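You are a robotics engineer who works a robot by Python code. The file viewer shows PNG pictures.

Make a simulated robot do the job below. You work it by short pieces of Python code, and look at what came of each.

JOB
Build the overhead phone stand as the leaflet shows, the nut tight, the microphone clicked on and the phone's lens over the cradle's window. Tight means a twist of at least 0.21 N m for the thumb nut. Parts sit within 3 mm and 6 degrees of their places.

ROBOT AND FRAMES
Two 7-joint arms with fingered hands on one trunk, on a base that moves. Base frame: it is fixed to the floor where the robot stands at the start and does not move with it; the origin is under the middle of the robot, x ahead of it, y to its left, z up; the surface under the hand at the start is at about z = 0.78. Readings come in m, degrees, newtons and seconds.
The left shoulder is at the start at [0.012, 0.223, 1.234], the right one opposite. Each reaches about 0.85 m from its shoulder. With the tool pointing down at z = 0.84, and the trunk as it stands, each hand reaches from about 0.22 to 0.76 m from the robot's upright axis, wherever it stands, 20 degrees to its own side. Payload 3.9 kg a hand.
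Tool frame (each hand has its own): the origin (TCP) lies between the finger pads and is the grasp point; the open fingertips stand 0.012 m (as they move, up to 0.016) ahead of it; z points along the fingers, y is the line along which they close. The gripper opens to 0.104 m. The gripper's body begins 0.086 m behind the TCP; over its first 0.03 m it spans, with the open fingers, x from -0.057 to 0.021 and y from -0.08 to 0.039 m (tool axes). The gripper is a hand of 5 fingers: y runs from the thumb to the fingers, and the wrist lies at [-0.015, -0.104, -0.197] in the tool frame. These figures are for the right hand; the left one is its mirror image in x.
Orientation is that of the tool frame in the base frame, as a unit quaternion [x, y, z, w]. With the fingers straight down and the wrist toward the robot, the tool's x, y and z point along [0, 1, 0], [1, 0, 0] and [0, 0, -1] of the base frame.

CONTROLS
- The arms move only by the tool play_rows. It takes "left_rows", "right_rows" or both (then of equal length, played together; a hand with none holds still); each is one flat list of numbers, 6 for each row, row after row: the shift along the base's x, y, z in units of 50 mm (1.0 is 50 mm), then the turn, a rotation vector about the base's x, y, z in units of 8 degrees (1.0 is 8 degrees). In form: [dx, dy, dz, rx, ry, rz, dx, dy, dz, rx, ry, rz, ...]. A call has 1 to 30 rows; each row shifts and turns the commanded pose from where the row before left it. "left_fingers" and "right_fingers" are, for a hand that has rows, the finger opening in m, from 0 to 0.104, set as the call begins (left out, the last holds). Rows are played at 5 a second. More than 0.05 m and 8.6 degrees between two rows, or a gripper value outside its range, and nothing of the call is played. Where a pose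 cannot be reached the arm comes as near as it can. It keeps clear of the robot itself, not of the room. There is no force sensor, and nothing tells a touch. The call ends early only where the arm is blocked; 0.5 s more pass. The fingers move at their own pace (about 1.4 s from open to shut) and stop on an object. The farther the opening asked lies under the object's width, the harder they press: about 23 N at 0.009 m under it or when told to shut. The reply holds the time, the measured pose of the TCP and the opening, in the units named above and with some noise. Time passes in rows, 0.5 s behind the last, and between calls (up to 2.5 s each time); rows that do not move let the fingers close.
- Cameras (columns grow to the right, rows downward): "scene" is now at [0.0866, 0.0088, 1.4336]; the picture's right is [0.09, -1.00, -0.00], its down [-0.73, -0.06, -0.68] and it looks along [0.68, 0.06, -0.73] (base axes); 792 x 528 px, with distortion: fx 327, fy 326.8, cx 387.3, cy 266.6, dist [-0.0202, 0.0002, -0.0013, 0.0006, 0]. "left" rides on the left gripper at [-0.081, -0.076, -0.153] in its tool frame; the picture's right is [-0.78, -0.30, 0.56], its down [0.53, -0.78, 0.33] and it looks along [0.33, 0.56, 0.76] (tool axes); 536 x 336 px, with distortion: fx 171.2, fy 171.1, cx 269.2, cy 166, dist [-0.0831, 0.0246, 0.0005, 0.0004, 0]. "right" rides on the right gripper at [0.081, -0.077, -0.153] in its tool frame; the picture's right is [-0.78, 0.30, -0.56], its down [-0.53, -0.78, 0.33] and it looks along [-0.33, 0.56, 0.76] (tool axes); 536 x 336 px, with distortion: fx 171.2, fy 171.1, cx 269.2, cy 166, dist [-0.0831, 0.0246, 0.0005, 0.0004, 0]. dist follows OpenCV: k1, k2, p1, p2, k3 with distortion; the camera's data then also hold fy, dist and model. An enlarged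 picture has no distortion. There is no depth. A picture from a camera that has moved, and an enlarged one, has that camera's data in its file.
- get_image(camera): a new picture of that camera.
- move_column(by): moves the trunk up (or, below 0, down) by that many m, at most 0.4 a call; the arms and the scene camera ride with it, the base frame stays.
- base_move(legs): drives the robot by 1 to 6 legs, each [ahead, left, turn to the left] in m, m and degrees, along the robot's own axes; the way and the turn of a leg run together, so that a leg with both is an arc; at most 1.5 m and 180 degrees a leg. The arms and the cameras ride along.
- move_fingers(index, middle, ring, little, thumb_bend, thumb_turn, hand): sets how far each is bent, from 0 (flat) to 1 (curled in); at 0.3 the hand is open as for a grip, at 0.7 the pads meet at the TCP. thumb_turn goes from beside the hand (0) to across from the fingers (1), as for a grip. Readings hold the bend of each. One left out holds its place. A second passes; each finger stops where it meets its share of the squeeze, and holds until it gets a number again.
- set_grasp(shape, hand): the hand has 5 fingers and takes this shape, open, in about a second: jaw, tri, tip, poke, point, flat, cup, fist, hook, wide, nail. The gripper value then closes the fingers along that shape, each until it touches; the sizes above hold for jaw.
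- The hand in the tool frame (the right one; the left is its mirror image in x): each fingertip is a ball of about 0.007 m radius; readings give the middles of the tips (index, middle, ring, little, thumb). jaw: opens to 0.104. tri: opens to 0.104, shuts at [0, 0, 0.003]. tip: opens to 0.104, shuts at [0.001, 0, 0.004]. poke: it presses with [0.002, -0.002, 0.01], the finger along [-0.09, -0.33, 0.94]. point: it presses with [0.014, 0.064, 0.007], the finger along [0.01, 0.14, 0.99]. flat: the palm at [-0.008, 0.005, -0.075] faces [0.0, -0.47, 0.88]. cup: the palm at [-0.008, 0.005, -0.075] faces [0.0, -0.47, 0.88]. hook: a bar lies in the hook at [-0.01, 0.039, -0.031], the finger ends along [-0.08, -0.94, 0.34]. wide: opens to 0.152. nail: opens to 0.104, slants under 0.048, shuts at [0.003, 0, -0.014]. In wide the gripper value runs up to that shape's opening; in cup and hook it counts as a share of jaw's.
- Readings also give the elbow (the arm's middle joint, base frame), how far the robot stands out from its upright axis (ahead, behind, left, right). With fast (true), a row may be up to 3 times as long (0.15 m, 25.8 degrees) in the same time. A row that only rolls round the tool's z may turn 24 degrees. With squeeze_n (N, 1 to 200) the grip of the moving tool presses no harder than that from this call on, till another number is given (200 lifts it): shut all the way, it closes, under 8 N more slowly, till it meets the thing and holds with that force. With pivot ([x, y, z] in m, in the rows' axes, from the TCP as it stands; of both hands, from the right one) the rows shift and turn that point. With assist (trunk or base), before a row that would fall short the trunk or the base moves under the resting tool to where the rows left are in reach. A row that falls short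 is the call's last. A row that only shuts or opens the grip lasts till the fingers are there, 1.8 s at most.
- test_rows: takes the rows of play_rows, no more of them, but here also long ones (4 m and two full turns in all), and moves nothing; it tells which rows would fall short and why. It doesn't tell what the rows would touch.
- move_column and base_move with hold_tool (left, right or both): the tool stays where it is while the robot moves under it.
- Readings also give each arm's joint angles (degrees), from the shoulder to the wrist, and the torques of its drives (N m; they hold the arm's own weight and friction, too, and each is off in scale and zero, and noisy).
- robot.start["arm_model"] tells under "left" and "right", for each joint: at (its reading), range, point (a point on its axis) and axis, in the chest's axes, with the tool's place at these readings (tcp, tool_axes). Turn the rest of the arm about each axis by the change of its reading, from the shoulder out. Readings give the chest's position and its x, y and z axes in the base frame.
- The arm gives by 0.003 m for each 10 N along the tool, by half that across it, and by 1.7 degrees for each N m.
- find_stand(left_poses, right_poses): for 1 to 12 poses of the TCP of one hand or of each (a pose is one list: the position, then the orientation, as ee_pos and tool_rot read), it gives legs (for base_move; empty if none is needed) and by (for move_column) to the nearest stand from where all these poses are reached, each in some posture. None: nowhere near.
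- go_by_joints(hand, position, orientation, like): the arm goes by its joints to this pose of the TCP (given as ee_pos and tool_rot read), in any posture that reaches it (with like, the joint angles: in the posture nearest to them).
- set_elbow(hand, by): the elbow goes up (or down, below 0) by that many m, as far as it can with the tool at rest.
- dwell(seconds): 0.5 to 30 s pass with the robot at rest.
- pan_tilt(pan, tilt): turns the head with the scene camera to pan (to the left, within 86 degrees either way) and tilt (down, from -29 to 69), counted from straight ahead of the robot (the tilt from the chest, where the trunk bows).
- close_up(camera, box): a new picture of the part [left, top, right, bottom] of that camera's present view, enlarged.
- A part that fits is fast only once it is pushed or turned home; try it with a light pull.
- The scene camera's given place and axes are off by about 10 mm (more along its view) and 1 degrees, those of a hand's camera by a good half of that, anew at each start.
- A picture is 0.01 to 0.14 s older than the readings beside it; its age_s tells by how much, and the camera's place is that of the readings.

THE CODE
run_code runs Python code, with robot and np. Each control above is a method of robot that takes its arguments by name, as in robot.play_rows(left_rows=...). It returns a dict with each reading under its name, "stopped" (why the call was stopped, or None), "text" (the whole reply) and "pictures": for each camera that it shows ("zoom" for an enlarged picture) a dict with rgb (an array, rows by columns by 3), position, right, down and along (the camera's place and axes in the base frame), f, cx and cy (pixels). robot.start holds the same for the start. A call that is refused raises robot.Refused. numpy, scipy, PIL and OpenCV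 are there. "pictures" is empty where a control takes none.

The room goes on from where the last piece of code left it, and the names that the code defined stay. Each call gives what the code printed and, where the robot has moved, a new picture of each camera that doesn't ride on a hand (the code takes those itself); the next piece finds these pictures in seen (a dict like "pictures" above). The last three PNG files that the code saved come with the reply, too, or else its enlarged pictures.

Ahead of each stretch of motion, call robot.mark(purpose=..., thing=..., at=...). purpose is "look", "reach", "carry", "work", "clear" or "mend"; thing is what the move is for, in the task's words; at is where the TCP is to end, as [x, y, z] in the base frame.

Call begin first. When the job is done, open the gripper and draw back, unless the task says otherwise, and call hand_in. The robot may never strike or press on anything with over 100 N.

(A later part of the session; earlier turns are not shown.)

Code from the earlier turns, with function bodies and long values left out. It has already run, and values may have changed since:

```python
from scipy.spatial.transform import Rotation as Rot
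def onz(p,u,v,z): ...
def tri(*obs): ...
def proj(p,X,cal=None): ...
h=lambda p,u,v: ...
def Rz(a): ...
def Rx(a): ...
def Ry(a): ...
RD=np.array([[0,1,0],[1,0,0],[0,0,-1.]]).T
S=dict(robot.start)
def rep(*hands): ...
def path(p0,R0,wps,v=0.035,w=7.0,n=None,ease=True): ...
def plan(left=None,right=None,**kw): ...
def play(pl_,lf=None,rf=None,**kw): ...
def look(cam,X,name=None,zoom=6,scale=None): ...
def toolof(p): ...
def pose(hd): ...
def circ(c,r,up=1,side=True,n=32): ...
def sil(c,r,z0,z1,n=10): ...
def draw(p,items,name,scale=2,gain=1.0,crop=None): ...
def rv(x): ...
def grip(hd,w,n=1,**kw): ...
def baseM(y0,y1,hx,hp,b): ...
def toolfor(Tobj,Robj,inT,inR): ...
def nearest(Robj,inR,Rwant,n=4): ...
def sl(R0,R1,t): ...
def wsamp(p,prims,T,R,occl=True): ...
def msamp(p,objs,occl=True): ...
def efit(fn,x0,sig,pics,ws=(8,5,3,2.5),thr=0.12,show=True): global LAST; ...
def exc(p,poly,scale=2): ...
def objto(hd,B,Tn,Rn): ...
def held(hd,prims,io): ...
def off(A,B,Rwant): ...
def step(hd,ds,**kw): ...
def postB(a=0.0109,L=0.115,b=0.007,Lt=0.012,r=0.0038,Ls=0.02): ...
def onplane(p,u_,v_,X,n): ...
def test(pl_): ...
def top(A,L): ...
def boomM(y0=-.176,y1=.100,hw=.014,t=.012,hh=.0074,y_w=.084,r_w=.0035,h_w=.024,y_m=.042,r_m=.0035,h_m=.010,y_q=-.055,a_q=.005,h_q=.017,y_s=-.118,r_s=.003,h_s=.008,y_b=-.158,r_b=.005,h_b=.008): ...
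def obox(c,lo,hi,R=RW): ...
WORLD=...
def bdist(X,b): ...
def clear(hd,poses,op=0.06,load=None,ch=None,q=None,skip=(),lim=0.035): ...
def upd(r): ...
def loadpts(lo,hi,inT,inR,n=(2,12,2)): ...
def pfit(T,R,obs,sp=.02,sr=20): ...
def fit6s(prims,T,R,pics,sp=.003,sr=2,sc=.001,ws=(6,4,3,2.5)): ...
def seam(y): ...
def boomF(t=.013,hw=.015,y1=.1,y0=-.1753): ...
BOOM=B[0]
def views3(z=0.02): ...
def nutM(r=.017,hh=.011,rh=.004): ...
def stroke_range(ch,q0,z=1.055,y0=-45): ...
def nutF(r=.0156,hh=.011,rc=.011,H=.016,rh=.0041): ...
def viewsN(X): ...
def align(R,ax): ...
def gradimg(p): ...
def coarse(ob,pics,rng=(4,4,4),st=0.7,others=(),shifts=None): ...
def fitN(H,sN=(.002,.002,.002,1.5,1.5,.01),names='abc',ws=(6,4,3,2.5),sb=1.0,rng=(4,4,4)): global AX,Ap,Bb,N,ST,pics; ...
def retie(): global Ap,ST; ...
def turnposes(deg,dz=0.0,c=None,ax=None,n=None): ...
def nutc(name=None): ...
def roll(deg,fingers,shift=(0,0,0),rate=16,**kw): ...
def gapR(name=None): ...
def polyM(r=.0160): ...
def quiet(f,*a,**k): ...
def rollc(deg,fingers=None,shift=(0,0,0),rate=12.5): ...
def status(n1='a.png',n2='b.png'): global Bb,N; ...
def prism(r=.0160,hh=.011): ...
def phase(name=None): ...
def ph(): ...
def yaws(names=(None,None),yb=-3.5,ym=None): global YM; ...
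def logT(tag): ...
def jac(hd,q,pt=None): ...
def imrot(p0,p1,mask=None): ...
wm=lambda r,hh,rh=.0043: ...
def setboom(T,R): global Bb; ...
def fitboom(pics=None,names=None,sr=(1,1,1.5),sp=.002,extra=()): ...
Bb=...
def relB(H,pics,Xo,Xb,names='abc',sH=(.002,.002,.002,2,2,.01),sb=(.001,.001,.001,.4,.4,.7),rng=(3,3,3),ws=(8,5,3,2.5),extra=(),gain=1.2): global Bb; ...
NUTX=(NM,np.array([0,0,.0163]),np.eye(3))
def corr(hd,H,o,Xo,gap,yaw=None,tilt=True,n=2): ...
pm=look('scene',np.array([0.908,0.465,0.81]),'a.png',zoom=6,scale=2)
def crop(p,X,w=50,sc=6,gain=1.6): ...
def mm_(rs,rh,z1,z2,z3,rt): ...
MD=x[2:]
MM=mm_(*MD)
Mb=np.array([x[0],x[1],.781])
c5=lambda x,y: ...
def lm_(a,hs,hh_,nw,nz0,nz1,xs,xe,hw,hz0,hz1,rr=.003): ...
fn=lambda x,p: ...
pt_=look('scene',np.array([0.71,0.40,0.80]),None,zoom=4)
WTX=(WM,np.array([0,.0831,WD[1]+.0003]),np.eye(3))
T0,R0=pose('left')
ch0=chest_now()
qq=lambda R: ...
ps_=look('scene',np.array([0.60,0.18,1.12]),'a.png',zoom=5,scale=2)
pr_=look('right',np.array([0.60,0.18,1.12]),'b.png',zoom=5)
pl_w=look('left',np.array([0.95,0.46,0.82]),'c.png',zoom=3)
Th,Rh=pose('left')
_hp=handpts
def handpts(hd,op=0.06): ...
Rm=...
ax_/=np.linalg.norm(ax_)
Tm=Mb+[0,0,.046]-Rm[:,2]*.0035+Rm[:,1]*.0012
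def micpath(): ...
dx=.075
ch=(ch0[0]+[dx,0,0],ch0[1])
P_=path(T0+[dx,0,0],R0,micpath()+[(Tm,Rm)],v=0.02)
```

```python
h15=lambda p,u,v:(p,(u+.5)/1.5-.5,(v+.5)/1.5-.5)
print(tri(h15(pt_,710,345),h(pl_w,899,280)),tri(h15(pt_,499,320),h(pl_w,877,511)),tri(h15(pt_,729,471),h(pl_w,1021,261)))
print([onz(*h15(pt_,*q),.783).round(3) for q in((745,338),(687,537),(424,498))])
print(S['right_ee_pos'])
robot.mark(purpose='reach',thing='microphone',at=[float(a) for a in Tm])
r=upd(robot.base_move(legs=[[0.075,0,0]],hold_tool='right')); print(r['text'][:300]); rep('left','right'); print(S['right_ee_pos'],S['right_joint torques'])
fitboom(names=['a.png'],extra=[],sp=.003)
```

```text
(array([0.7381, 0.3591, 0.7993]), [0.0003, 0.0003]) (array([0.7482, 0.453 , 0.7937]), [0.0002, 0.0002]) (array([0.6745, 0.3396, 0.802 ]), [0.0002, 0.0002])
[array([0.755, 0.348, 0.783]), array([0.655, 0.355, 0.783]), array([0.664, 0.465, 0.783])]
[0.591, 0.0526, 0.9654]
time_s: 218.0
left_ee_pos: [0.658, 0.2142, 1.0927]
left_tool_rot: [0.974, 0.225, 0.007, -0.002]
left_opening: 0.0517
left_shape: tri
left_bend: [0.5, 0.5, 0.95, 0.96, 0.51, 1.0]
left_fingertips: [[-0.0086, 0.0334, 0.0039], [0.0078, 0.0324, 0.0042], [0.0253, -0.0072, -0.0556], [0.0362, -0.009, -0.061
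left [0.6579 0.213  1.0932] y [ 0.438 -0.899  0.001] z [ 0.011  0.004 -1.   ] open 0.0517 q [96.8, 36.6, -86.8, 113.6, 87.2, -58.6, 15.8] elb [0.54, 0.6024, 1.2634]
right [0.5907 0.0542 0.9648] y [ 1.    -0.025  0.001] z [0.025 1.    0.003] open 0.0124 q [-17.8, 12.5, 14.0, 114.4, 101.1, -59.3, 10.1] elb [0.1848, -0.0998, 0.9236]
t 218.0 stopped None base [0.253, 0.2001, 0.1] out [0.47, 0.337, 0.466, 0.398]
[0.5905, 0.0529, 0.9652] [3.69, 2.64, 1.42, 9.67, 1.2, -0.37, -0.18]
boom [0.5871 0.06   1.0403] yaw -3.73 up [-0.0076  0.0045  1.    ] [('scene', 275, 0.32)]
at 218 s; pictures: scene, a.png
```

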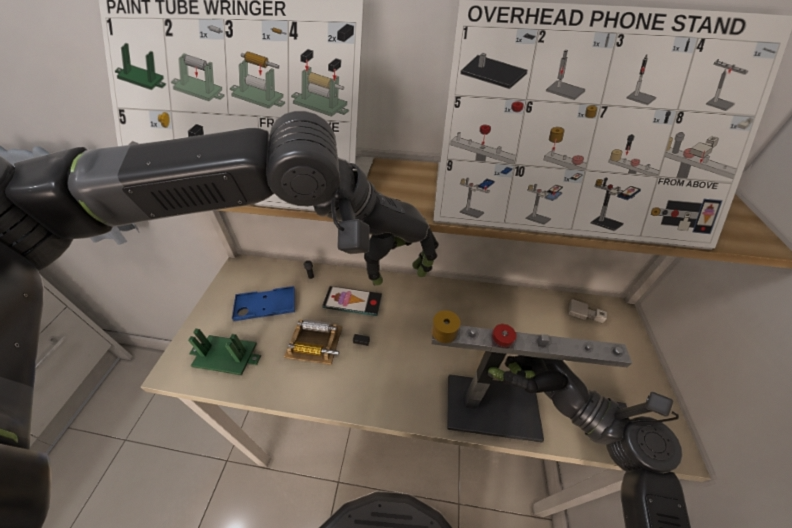

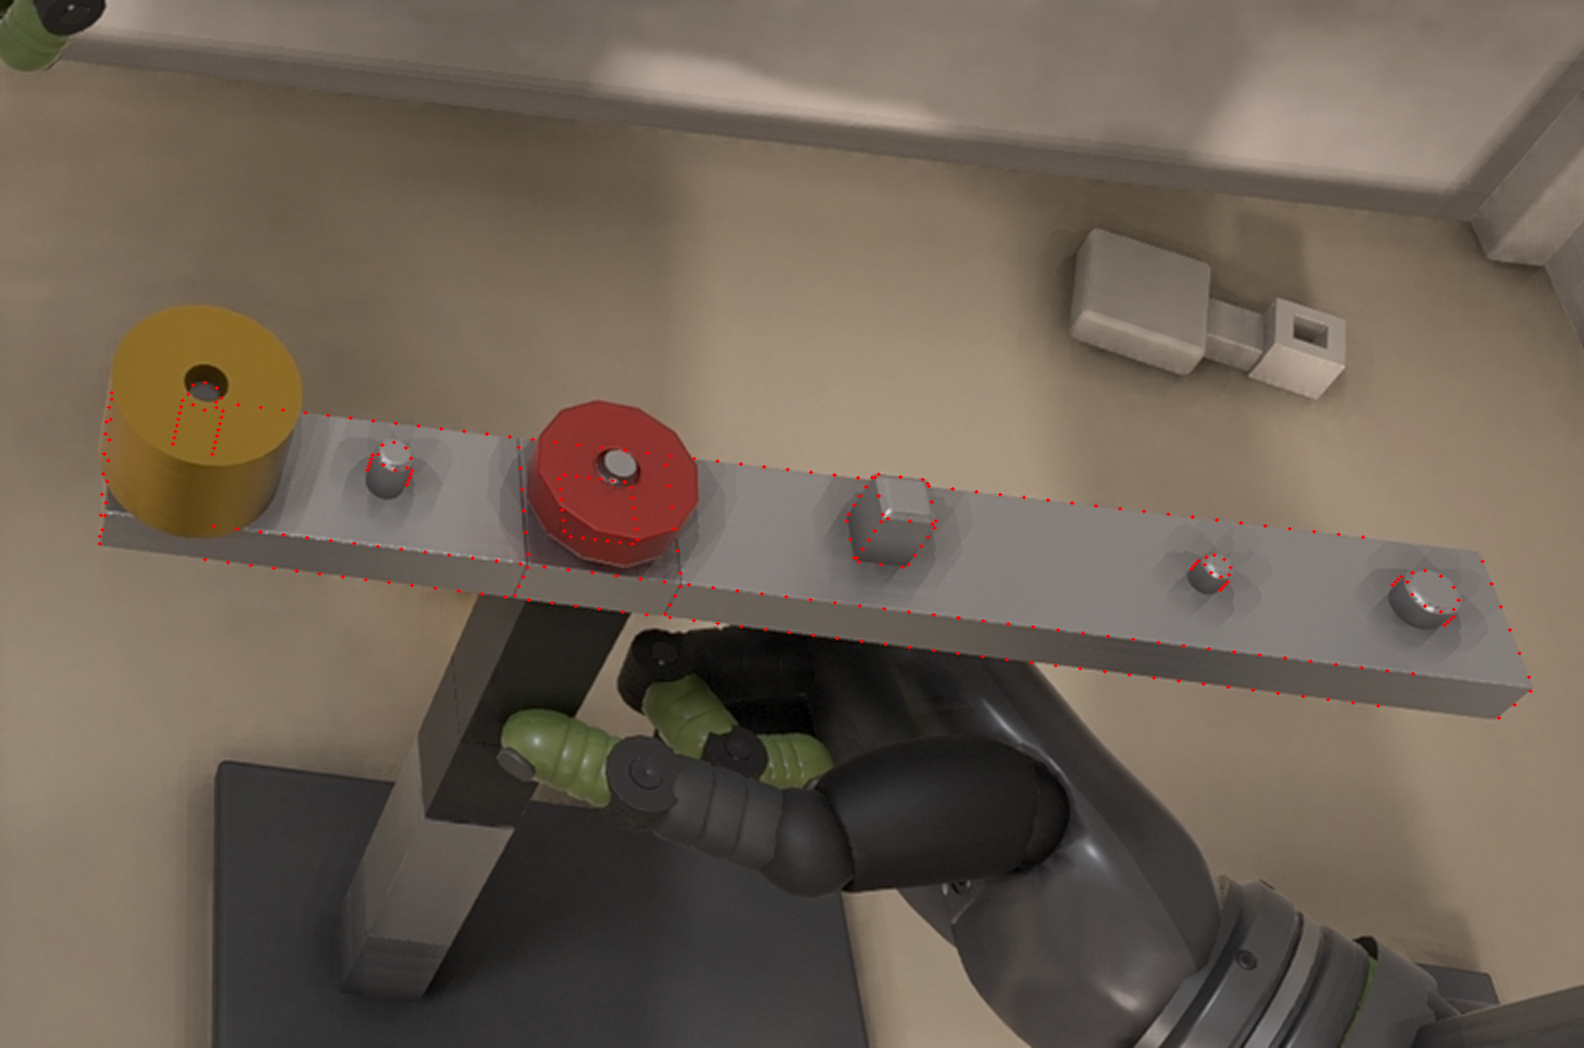

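```python
WORLD['tray']=obox([0.71,0.405,0],[-.055,-.07,.78],[.05,.06,.815])
pm2=look('scene',Mb+[0,0,.03],None,zoom=6); ob=coarse((MM,Mb,np.eye(3)),[pm2],(5,5,0))
x=efit(lambda x,p:(MM,ob[1]+[x[0],x[1],0],np.eye(3)),np.zeros(2),[.002,.002],[pm2],ws=(5,3,2),thr=.08); Mb2=ob[1]+[x[0],x[1],0]; print(Mb2,Mb); Mb=Mb2
WORLD['mic']=obox(Mb,[-.0095,-.0095,0],[.0095,.0095,.058])
Tm=Mb+[0,0,.046]-Rm[:,2]*.0035+Rm[:,1]*.0012; T0,R0=pose('left')
pl_=plan(left=micpath(),v=0.03); clear('left',pl_['left'],op=0.046,lim=.03)
if test(pl_):
    play(pl_,lf=0.046); rep('left')
    p1=look('left',Mb+[0,0,.035],'a.png',zoom=3); p2=look('scene',Mb+[0,0,.035],'b.png',zoom=4)
```

```text
coarse [-0.1 -0.1  0. ]
fit [('scene', 97, 0.11)] sd [0.0002 0.0001]
[0.9096 0.462  0.781 ] [0.91   0.4621 0.781 ]
left 17 rows; end q [ 71.  37. -96.  57. 116. -28. -62.] elbow [0.52 0.61 1.14] ikerr 0.0002 | {'tray/thumbtip': (0.024, 11), 'shelf/wrist': (0.021, 14), 'shelf/forearm': (0.018, 16), 'mic/curl': (0.027, 16), 'mic/tip': (0.022, 16), 'mic/thumbtip': (0.027, 16)}
in reach
left [0.8822 0.4429 0.8343] y [ 0.53  -0.845  0.068] z [ 0.253  0.081 -0.964] open 0.0461 q [69.7, 37.2, -93.0, 57.0, 111.1, -29.1, -60.0] elb [0.5208, 0.6083, 1.1354]
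t 222.4 stopped None base [0.2529, 0.2001, 0.1] out [0.675, 0.336, 0.469, 0.398]
at 222 s; pictures: scene, a.png, b.png
```

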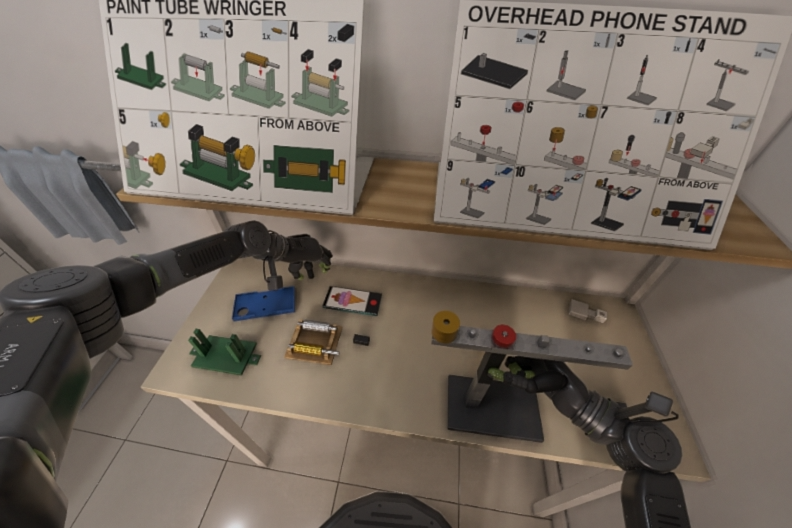

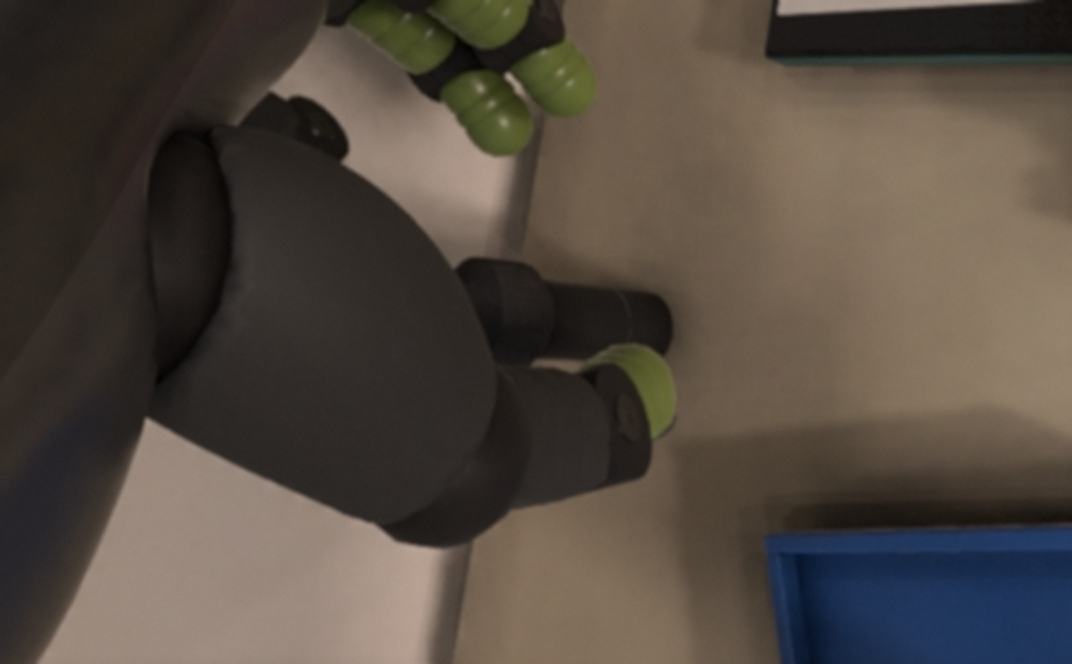

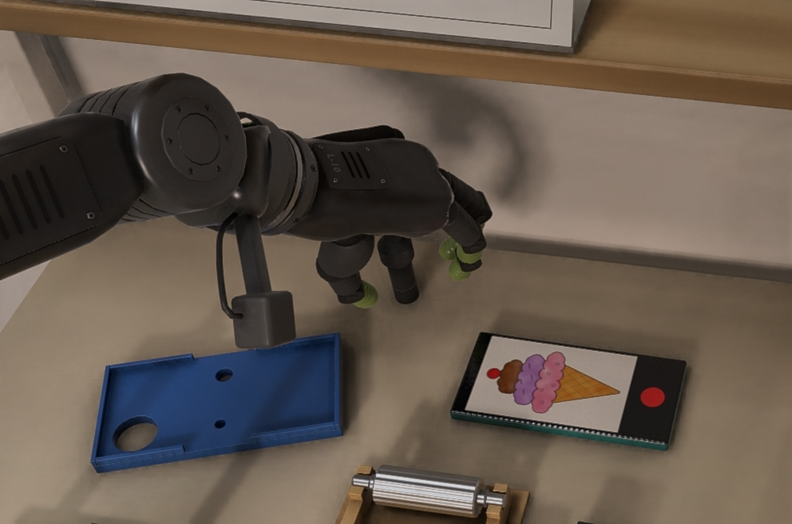

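```python
ob=coarse((MM,Mb,np.eye(3)),[p1],(4,4,0))
x=efit(lambda x,p:(MM,ob[1]+x,np.eye(3)),np.zeros(3),[.002,.002,.001],[p1],ws=(6,4,2.5),thr=.08); Ml=ob[1]+x; print(Ml)
draw(p1,[(MM,Ml,np.eye(3))],'a.png',gain=1.6)
Th,Rh=toolof(p1); Tm=Ml+[0,0,.046]-Rh[:,2]*.0035+Rh[:,1]*.0008; print((Tm-Th)*1000, S['left_ee_pos'],Th)
```

```text
coarse [ 0.9 -0.5  0. ]
fit [('left', 64, 0.37)] sd [0.0008 0.0001 0.0007]
[0.9109 0.4613 0.7813]
[28.2305 17.4238 -3.587 ] [0.8812, 0.4424, 0.8323] [0.8822 0.4429 0.8343]
at 222 s; pictures: a.png
```

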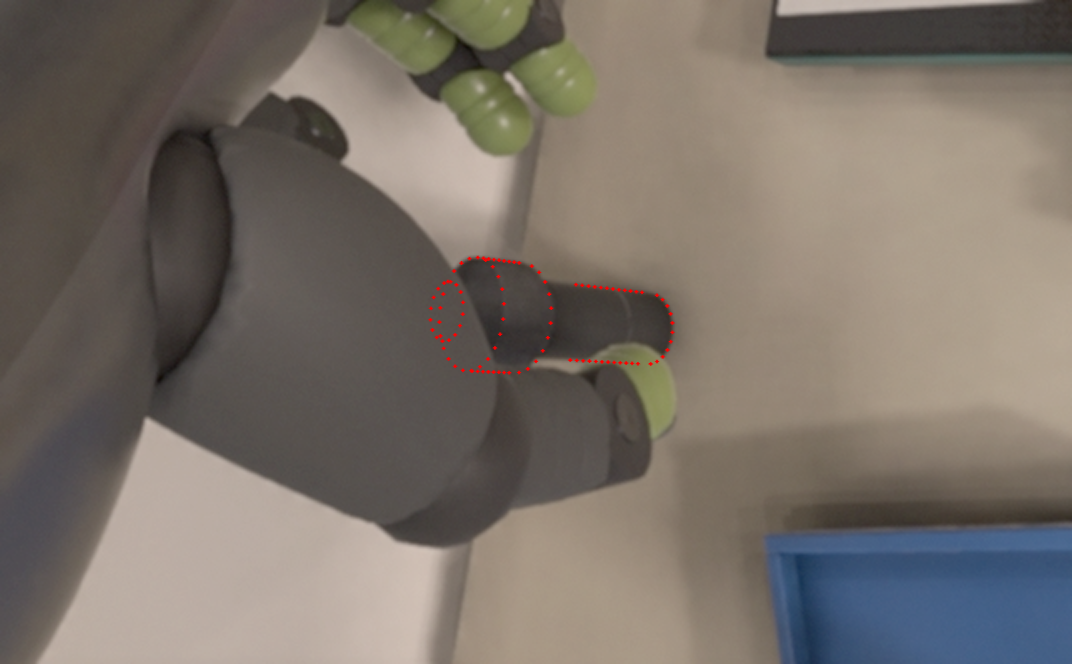

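```python
step('left',[(12,7.4,0),(11,6.8,-1.5),(5.2,3.2,-1.5)]); rep('left'); print(S['left_ee_pos'],S['left_fingertips'])
p1=look('left',Mb+[0,0,.03],None,zoom=3.5); p2=look('scene',Mb+[0,0,.035],'b.png',zoom=6)
Th,Rh=toolof(p1); ob=coarse((MM,Ml,np.eye(3)),[p1],(4,4,0))
ids={id(pm):1,id(pm2):2}
fn=lambda x,p:(mm_(*x[7:]),(ob[1]+x[:3] if id(p) not in ids else Mb+np.r_[x[1+2*ids[id(p)]:3+2*ids[id(p)]],0]),np.eye(3))
x=efit(fn,np.r_[np.zeros(7),MD],[.002,.002,.002]+[.001]*4+[.0003,.0005,.001,.001,.001,.0005],[p1,pm,pm2],ws=(6,4,2.5),thr=.08); print(x)
draw(p1,[fn(x,p1)],'a.png',gain=1.6); Ml=fn(x,p1)[1]; print(Ml,'head centre in tool',Rh.T@(Ml+[0,0,.046]-Th)*1000)
```

```text
left [0.9122 0.4602 0.8295] y [ 0.531 -0.845  0.069] z [ 0.252  0.079 -0.964] open 0.0461 q [67.4, 30.9, -85.4, 41.3, 116.8, -36.2, -73.3] elb [0.5319, 0.5754, 1.1201]
t 223.3 stopped None base [0.2529, 0.2001, 0.1] out [0.704, 0.336, 0.437, 0.398]
[0.9104, 0.4598, 0.8288] [[-0.0081, 0.0301, 0.0043], [0.008, 0.0299, 0.0035], [0.0253, -0.0072, -0.0556], [0.0366, -0.0082, -0.0623], [0.0005, -0.0308, 0.0032]]
coarse [ 0.9 -0.5  0. ]
fit [('left', 97, 0.16), ('scene', 101, 0.1), ('scene', 98, 0.11)] sd [0.0007 0.0001 0.0007 0.0003 0.0001 0.0002 0.0001 0.0001 0.0001 0.0003 0.0003 0.0003 0.0001]
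[-0.0002  0.0002 -0.0002  0.0004  0.0001  0.     -0.      0.0082  0.0114  0.0396  0.0521  0.058   0.0059]
[0.9116 0.461  0.7811] head centre in tool [-0.6565 -1.1435  2.2279]
at 223 s; pictures: scene, b.png, a.png
```

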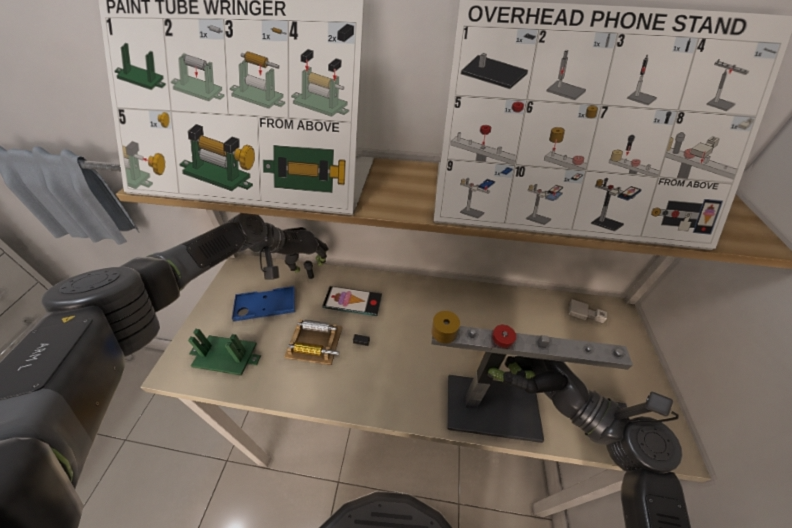

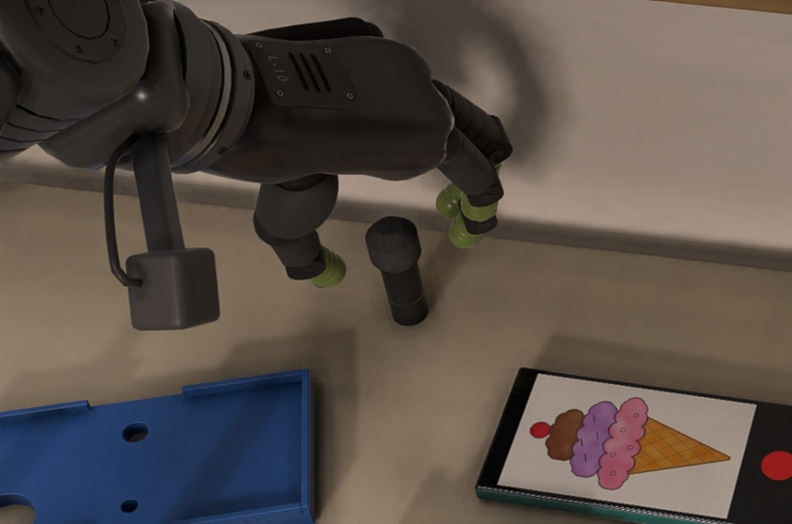

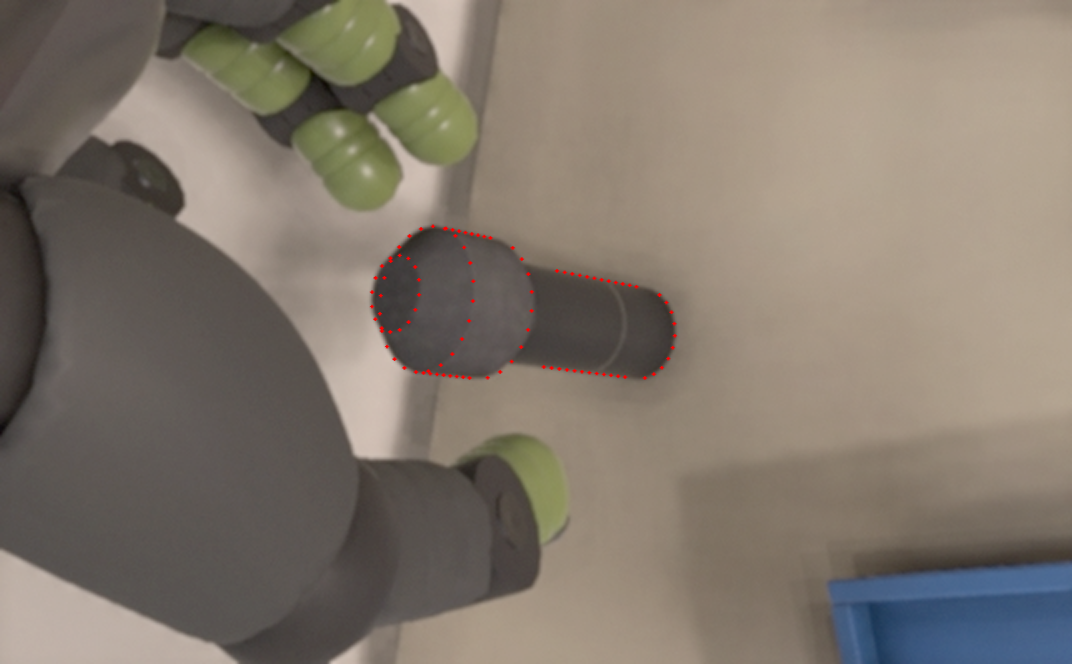

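```python
grip('left',0.0,squeeze_n=7); rep('left'); print(S['left_fingertips'])
def inhand(hd,ob,extra_pics=(),sp=.002,sr=(4,4,.01),zoom=3.5,c=np.zeros(3),rng=(3,3,3),name='a.png',gain=1.5,thr=.1,ws=(8,5,3,2.5)):
    X=ob[1]+ob[2]@c; p=look(hd,X,None,zoom=zoom); pics=[p]+[look(k,X,None,zoom=z) for k,z in extra_pics]; ids={id(q):i for i,q in enumerate(pics)}
    if rng: ob=coarse(ob,[p],rng)
    X=ob[1]+ob[2]@c
    def fn(x,q):
        R=rv(x[3:6])@ob[2]; i=ids[id(q)]; return (ob[0],X+x[:3]-R@c+(x[3+3*i:6+3*i] if i else 0),R)
    x=efit(fn,np.zeros(3+3*len(pics)),np.r_[np.ones(3)*sp,sr,[.0015]*3*(len(pics)-1)],pics,ws=ws,thr=thr,show=False); print(LAST,(x[:3]*1000).round(1),x[3:6].round(2),(x[6:]*1000).round(1))
    for q,nm in zip(pics,[name,'b.png','c.png']): draw(q,[fn(x,q)],nm,gain=gain,scale=1 if q['cam']=='scene' else 2)
    o=fn(x,p); Th,Rh=toolof(p); io_=(Rh.T@(o[1]-Th),Rh.T@o[2]); print('point in tool',(Rh.T@(o[1]+o[2]@c-Th)*1000).round(1),'up',o[2][:,2],'up in tool',io_[1][:,2]); return o,io_
cM=np.array([0,0,.046]); M_,ioM=inhand('left',(MM,Ml,np.eye(3)),[('scene',6)],c=cM)
```

```text
left [0.912 0.46  0.83 ] y [ 0.531 -0.845  0.069] z [ 0.254  0.081 -0.964] open 0.0142 q [67.5, 31.0, -85.5, 41.6, 116.6, -36.0, -73.0] elb [0.5356, 0.5755, 1.1214]
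t 225.0 stopped None base [0.2529, 0.2001, 0.1] out [0.703, 0.336, 0.438, 0.398]
[[-0.0094, 0.0136, 0.0041], [0.0076, 0.0131, 0.0049], [0.0245, -0.0069, -0.056], [0.0366, -0.0082, -0.0623], [0.0002, -0.0186, 0.0033]]
coarse [ 1.9  1.2 -1.6]
[('left', 93, 0.26), ('scene', 96, 0.17)] [-1.5  0.1  1. ] [-0.31 -0.   -0.  ] [-1.2  1.3 -0.7]
point in tool [ 0.3 -2.2  3.5] up [-0.0001  0.0055  1.    ] up in tool [ 0.2605  0.0648 -0.9633]
at 225 s; pictures: scene, a.png, b.png
```

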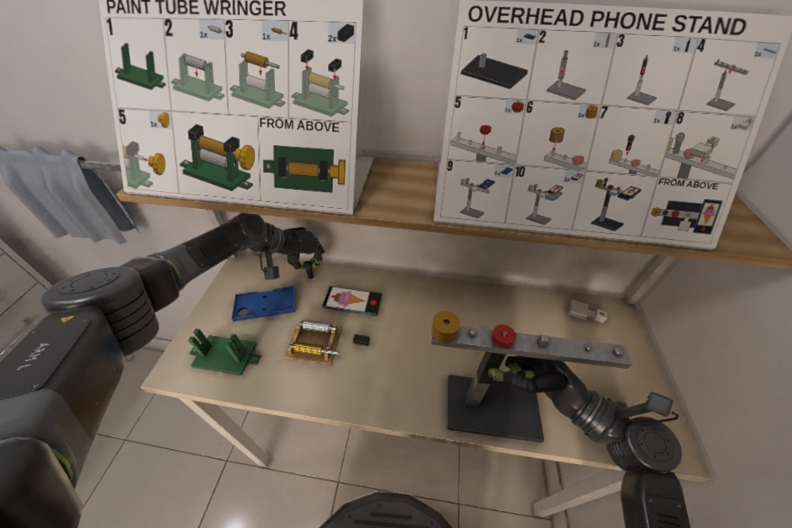

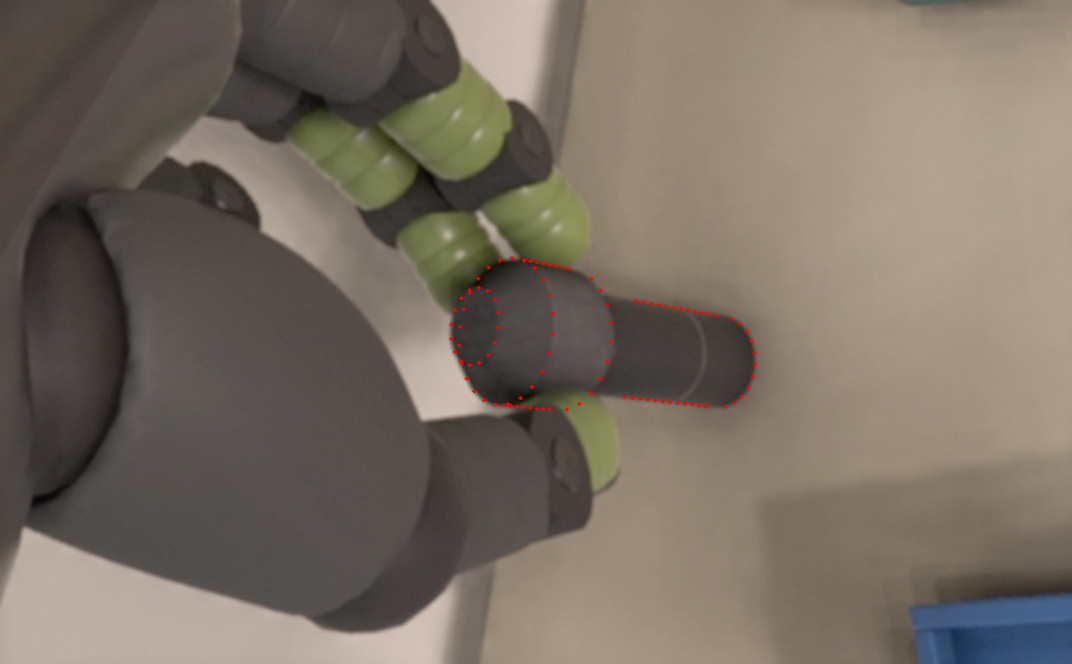

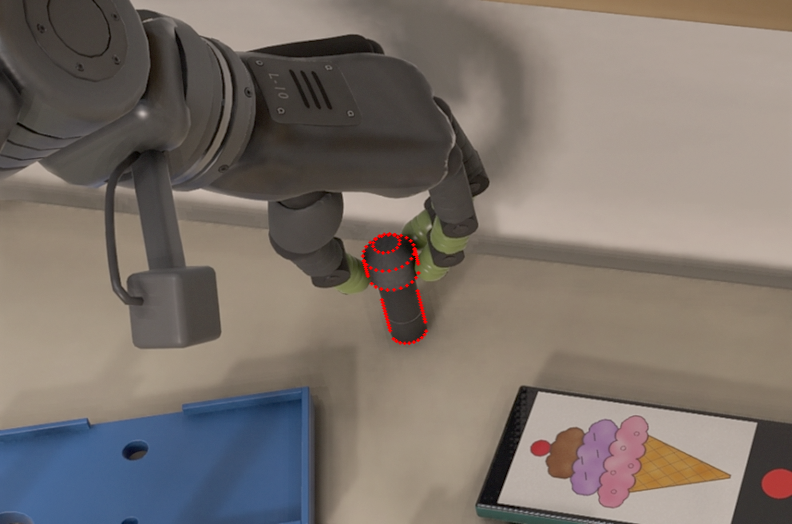

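```python
ph_c=np.array([onz(*h15(pt_,*q),.791) for q in((672,125),(965,162),(938,272),(633,230))]); cr_c=np.array([onz(*h15(pt_,*q),.797) for q in((145,170),(473,126),(477,248),(127,296))]); print(ph_c,cr_c)
def boxfrom(c,ztop):
    ex=(c[0]+c[1]-c[2]-c[3])/2; ey=(c[0]+c[3]-c[1]-c[2])/2; R=Rz(np.degrees(np.arctan2(ey[1],ey[0]))-90); a,b=np.linalg.norm(ex)/2,np.linalg.norm(ey)/2; print(c.mean(0),a*2,b*2,np.degrees(np.arctan2(ey[1],ey[0])))
    return obox(c.mean(0)*[1,1,0],[-a,-b,.78],[a,b,ztop],R)
WORLD['phone']=boxfrom(ph_c,.791); WORLD['cradle']=boxfrom(cr_c,.798); WORLD.pop('mic',None)
pinM=Bb[1]+Bb[2]@[0,.043,0]; up=Bb[2][:,2]
Rmo=align(Rz(-52)@M_[2],up); Tw,Rw=toolfor(pinM+up*(0.0104+0.013),Rmo,*ioM); print(pinM,Tw,Rw)
T0,R0=pose('left'); LMi=loadpts([-.008,-.008,0],[.008,.008,.03],*ioM,n=(2,2,3))
wps=[(T0+[-.012,-.004,.007],R0),(np.array([0.835,0.445,T0[2]+.014]),R0),(np.array([0.785,0.43,0.875]),R0),(np.array([0.665,0.33,1.0]),sl(R0,Rw,.3)),(np.array([0.605,0.225,1.125]),sl(R0,Rw,.7)),(np.array([0.592,0.135,1.14]),Rw),(Tw,Rw)]
pl_=plan(left=wps,v=0.03); P2=path(T0,R0,wps,v=.01); clear('left',P2[3:],op=0.016,load=LMi,lim=.03); test(pl_); print(len(pl_['left']))
```

```text
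[[0.8717 0.4014 0.791 ]
 [0.8588 0.2608 0.791 ]
 [0.7919 0.2672 0.791 ]
 [0.8055 0.4067 0.791 ]] [[0.8189 0.6358 0.797 ]
 [0.8581 0.4928 0.797 ]
 [0.7848 0.4717 0.797 ]
 [0.7463 0.6159 0.797 ]]
[0.832 0.334 0.791] 0.06676874353189313 0.14067254999834974 84.58612564609332
[0.802 0.554 0.797] 0.07580369963984986 0.1487922399108136 105.14906226396907
[0.5899 0.1029 1.0402] [0.5875 0.1018 1.113 ] [[ 0.9116 -0.3395  0.2317]
 [-0.3108 -0.9383 -0.1519]
 [ 0.2689  0.0664 -0.9609]]
left 64 rows; end q [103.  22. -91. 111. 104. -46. -26.] elbow [0.57 0.53 1.3 ] ikerr 0.0002 | {'shelf/wrist': (0.014, 2), 'shelf/forearm': (0.015, 0), 'table/load': (0.008, 0), 'cradle/load': (0.027, 6), 'phone/load': (0.03, 7), 'tray/load': (0.017, 11), 'weight/load': (0.005, 62), 'pinW/load': (0.019, 61), 'stud/load': (0.017, 63), 'pinM/load': (0.015, 63), 'boom/load': (0.023, 63)}
in reach
24
at 225 s; pictures: scene
```

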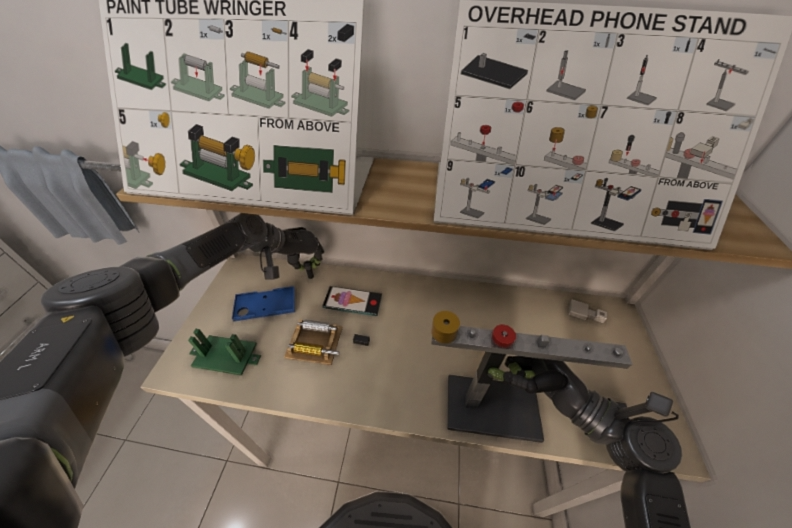

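```python
wps=[(T0+[-.018,-.005,.008],R0),(np.array([0.835,0.445,T0[2]+.014]),R0),(np.array([0.785,0.43,0.877]),R0),(np.array([0.665,0.33,1.0]),sl(R0,Rw,.3)),(np.array([0.605,0.225,1.125]),sl(R0,Rw,.7)),(np.array([0.589,0.114,1.142]),Rw),(Tw,Rw)]
P_=[(T0+[-.001,0,.005],R0)]+path(T0+[-.001,0,.005],R0,wps,v=0.03); clear('left',P_[1:],op=0.016,load=LMi,lim=.02)
robot.mark(purpose='carry',thing='microphone',at=[float(a) for a in Tw-[0,0,.023]])
play({'left':P_},squeeze_n=18); rep('left','right'); print(S['left_fingertips'])
X=pinM+up*.03
pics=[look('scene',X,'a.png',zoom=6),look('left',X,'b.png',zoom=3),look('right',X,'c.png',zoom=3.5)]
```

```text
left 24 rows; end q [104.  22. -92. 111. 105. -45. -26.] elbow [0.57 0.53 1.31] ikerr 0.0001 | {'shelf/wrist': (0.015, 1), 'shelf/forearm': (0.013, 0), 'table/load': (0.006, 0), 'weight/load': (0.007, 23), 'stud/load': (0.017, 23), 'pinM/load': (0.015, 23)}
left [0.5863 0.1021 1.1139] y [-0.342 -0.937  0.069] z [ 0.237 -0.157 -0.959] open 0.0116 q [105.0, 22.2, -93.5, 112.5, 104.9, -43.2, -26.1] elb [0.5658, 0.5301, 1.3131]
right [0.5908 0.0541 0.9648] y [ 1.    -0.026 -0.001] z [0.026 1.    0.004] open 0.0127 q [-17.8, 12.4, 14.0, 114.0, 101.1, -59.4, 9.8] elb [0.1837, -0.095, 0.9281]
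t 231.3 stopped None base [0.2529, 0.2001, 0.1] out [0.39, 0.335, 0.386, 0.398]
[[-0.0085, 0.0124, 0.0041], [0.0076, 0.0131, 0.0049], [0.0247, -0.0036, -0.0646], [0.0368, -0.0064, -0.07], [0.001, -0.0169, 0.003]]
at 231 s; pictures: scene, a.png, b.png, c.png
```

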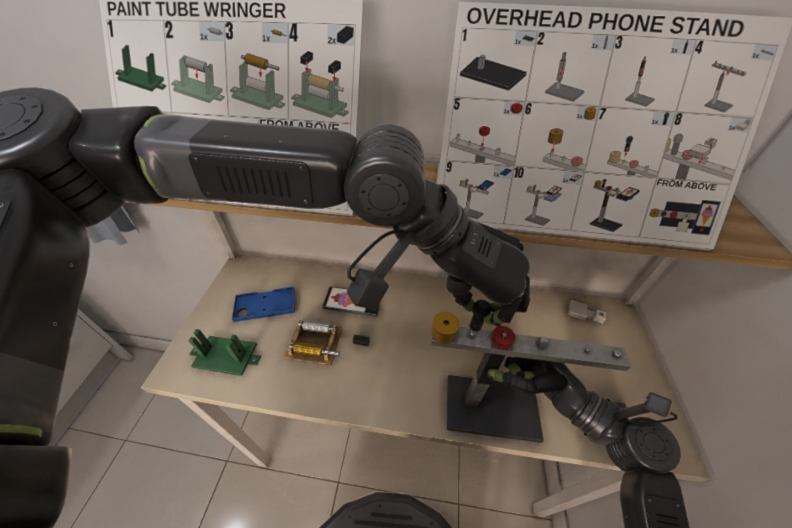

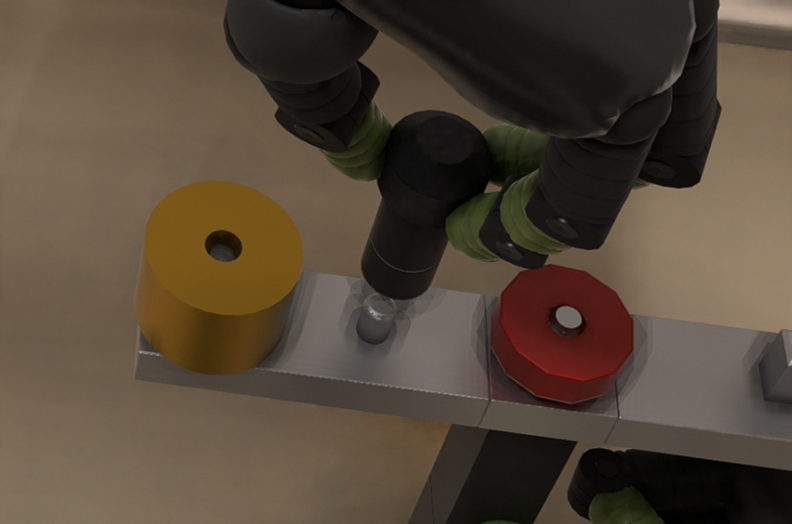

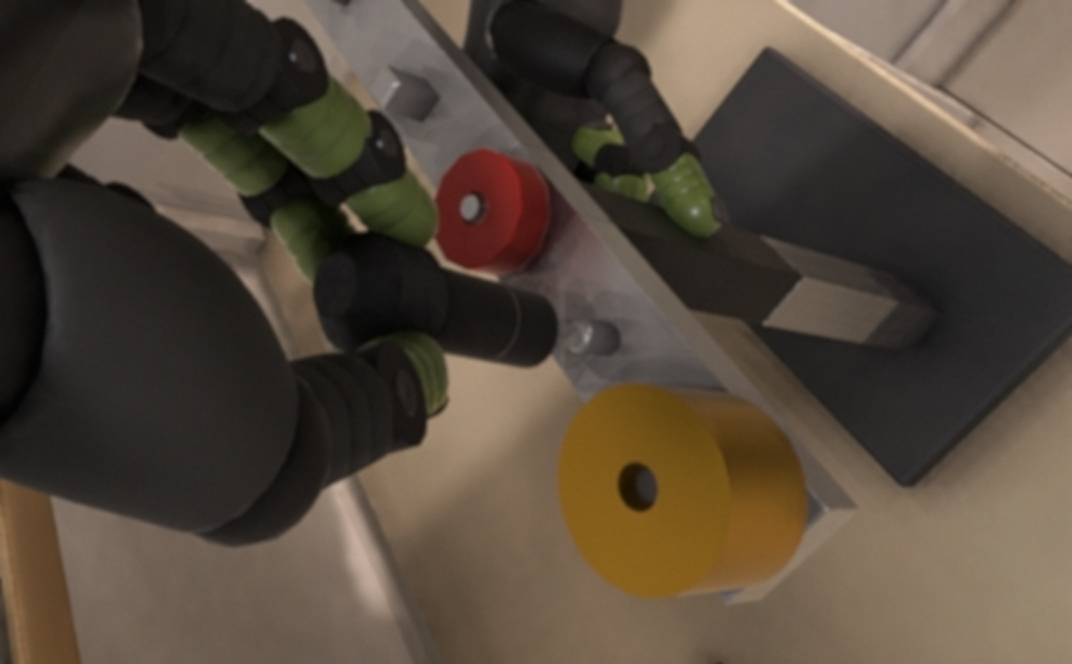

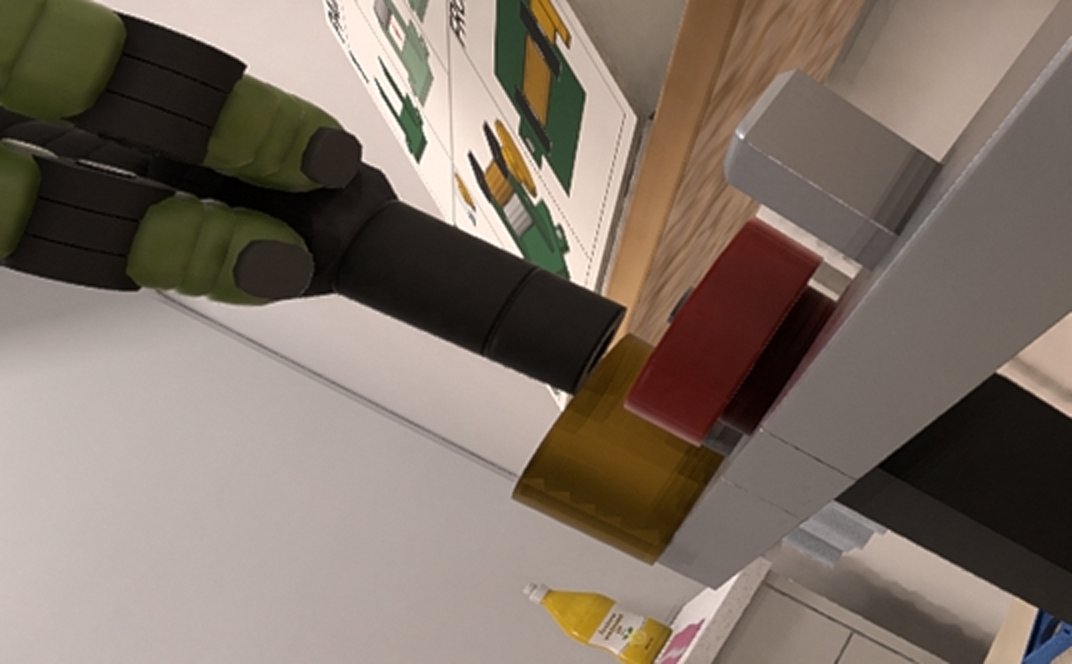

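```python
MM=mm_(*MD)+circ([0,0,.0135],MD[0],-1,n=20)
M_,o=relB(held('left',MM,ioM),pics,[0,0,0],[0,.043,.0104],extra=[NUTX,WTX],sH=(.002,.002,.002,3,3,.01),gain=1.5)
```

```text
coarse [ 1.9 -1.6  1.2]
[('scene', 364, 0.49), ('left', 435, 0.48), ('right', 302, 0.73)] shifts [[-0.2, 0.9, -0.7], [0.7, 1.0, 0.8], [-0.5, 1.3, -1.8]]
boom [0.5866 0.0587 1.0393] yaw -5.00 up [-0.0088  0.0147  0.9999]
offset (boom axes) mm [ 0.57 -0.99 16.65] obj up in boom [-0.0375 -0.0113  0.9992]
at 231 s; pictures: a.png, b.png, c.png
```

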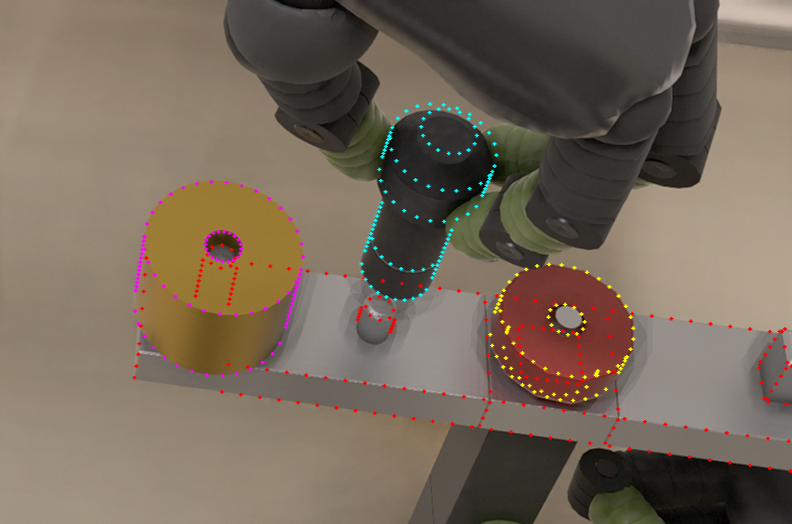

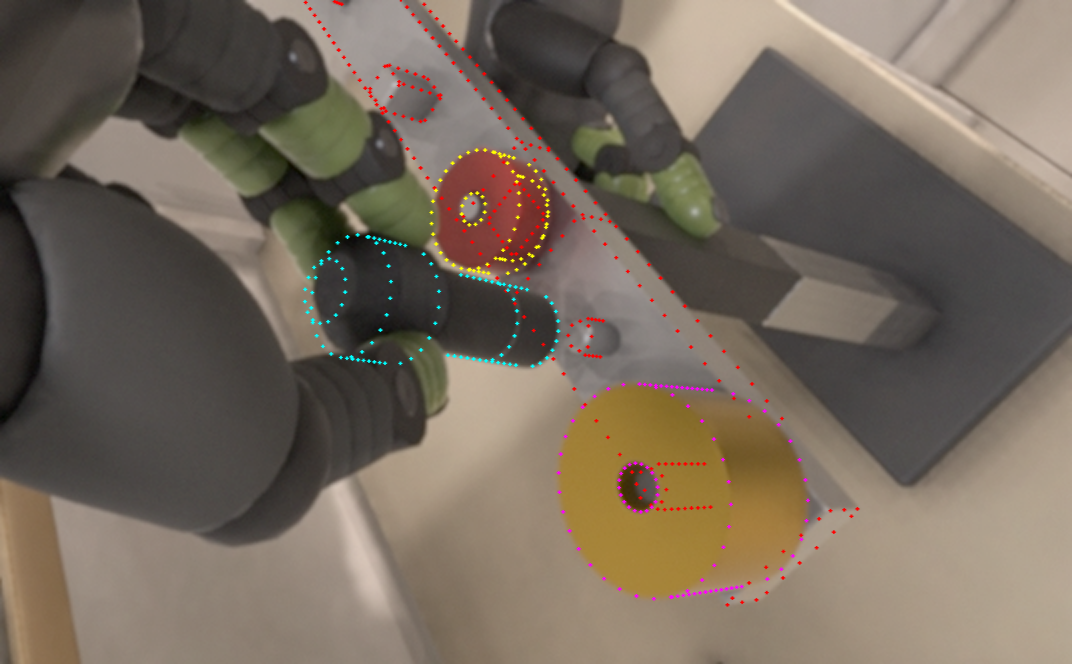

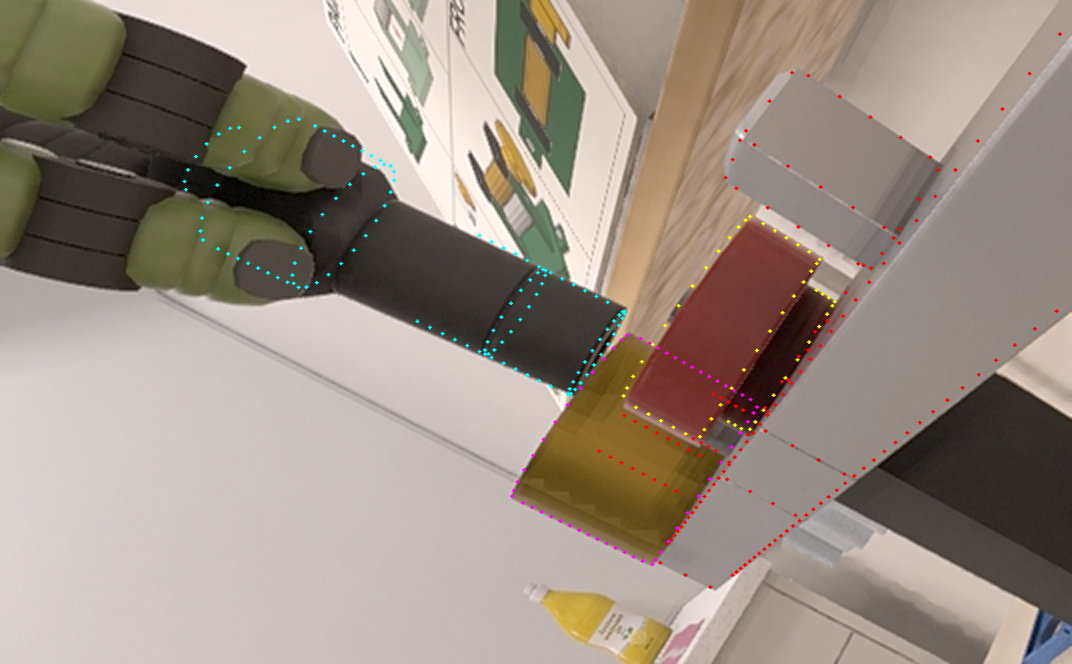

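```python
setboom([0.5871,0.0595,1.0403],Rz(-3.5)@Rx(-0.2)@Ry(-0.4))
ids={id(p):i for i,p in enumerate(pics)}
def mm2(d): return sil([0,0],d[0],0.001,0.028,14)+circ([0,0,0],d[0],-1,n=24)+sil([0,0],d[1],d[2],d[3],8)+circ([0,0,d[2]],d[1],-1,n=24)+circ([0,0,d[3]],d[1],1,n=24)+circ([0,0,d[4]],d[5],1,n=16)+circ([0,0,d[6]],d[0],-1,n=20)
ex=lambda T,R:[(e[0],T+R@e[1],R@e[2]) for e in (NUTX,WTX)]
sh=[]
for p in pics:
    xs=efit(lambda x,p:[(BOOM,Bb[1]+x,Bb[2])]+ex(Bb[1]+x,Bb[2]),np.zeros(3),[.0015]*3,[p],ws=(12,7,3),show=False); sh.append(xs); print(xs*1000,LAST)
H0=(MM,M_[1],M_[2])
def fn(x,p):
    s_=x[12+3*ids[id(p)]:15+3*ids[id(p)]]+sh[ids[id(p)]] if p is not None else 0
    T,R=Bb[1]+x[:3]+s_,rv(x[3:6])@Bb[2]
    return [(BOOM,T,R),(mm2(x[21:28]),H0[1]+x[6:9]+s_,rv(x[9:12])@H0[2])]+ex(T,R)
x=efit(fn,np.r_[np.zeros(21),MD,.0135],np.r_[.001,.001,.001,.3,.3,.5,.002,.002,.002,3,3,.01,[.001]*9,.0003,.0005,.0015,.0015,.0015,.0005,.001],pics,ws=(10,7,5,3,2.5),show=False,thr=.08); print(LAST,x[21:]*1000)
for p,nm in zip(pics,'abc'): draw(p,fn(x,p),nm+'.png',scale=2,gain=1.5,crop=(100,50,700,450) if p['cam']=='scene' else None)
b,H=fn(x,None)[:2]; o=(b[2].T@(H[1]-b[1])-[0,.043,.0104])*1000; print(o,b[2].T@H[2][:,2],b[1],np.degrees(Rot.from_matrix(b[2]).as_rotvec()))
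```

```text
[-0.9583  0.6949  0.253 ] [('scene', 267, 1.19)]
[0.5762 1.0097 0.9761] [('left', 355, 1.26)]
[ 0.6222  3.6466 -1.3156] [('right', 159, 1.19)]
[('scene', 405, 0.38), ('left', 458, 0.52), ('right', 354, 0.51)] [ 8.3294 11.4273 40.1637 52.0415 58.0625  5.9473 14.596 ]
[ 1.1061 -1.1529 16.5651] [-0.0875  0.0089  0.9961] [0.5866 0.0584 1.0391] [-0.7029 -0.547  -4.9837]
at 231 s; pictures: a.png, b.png, c.png
```

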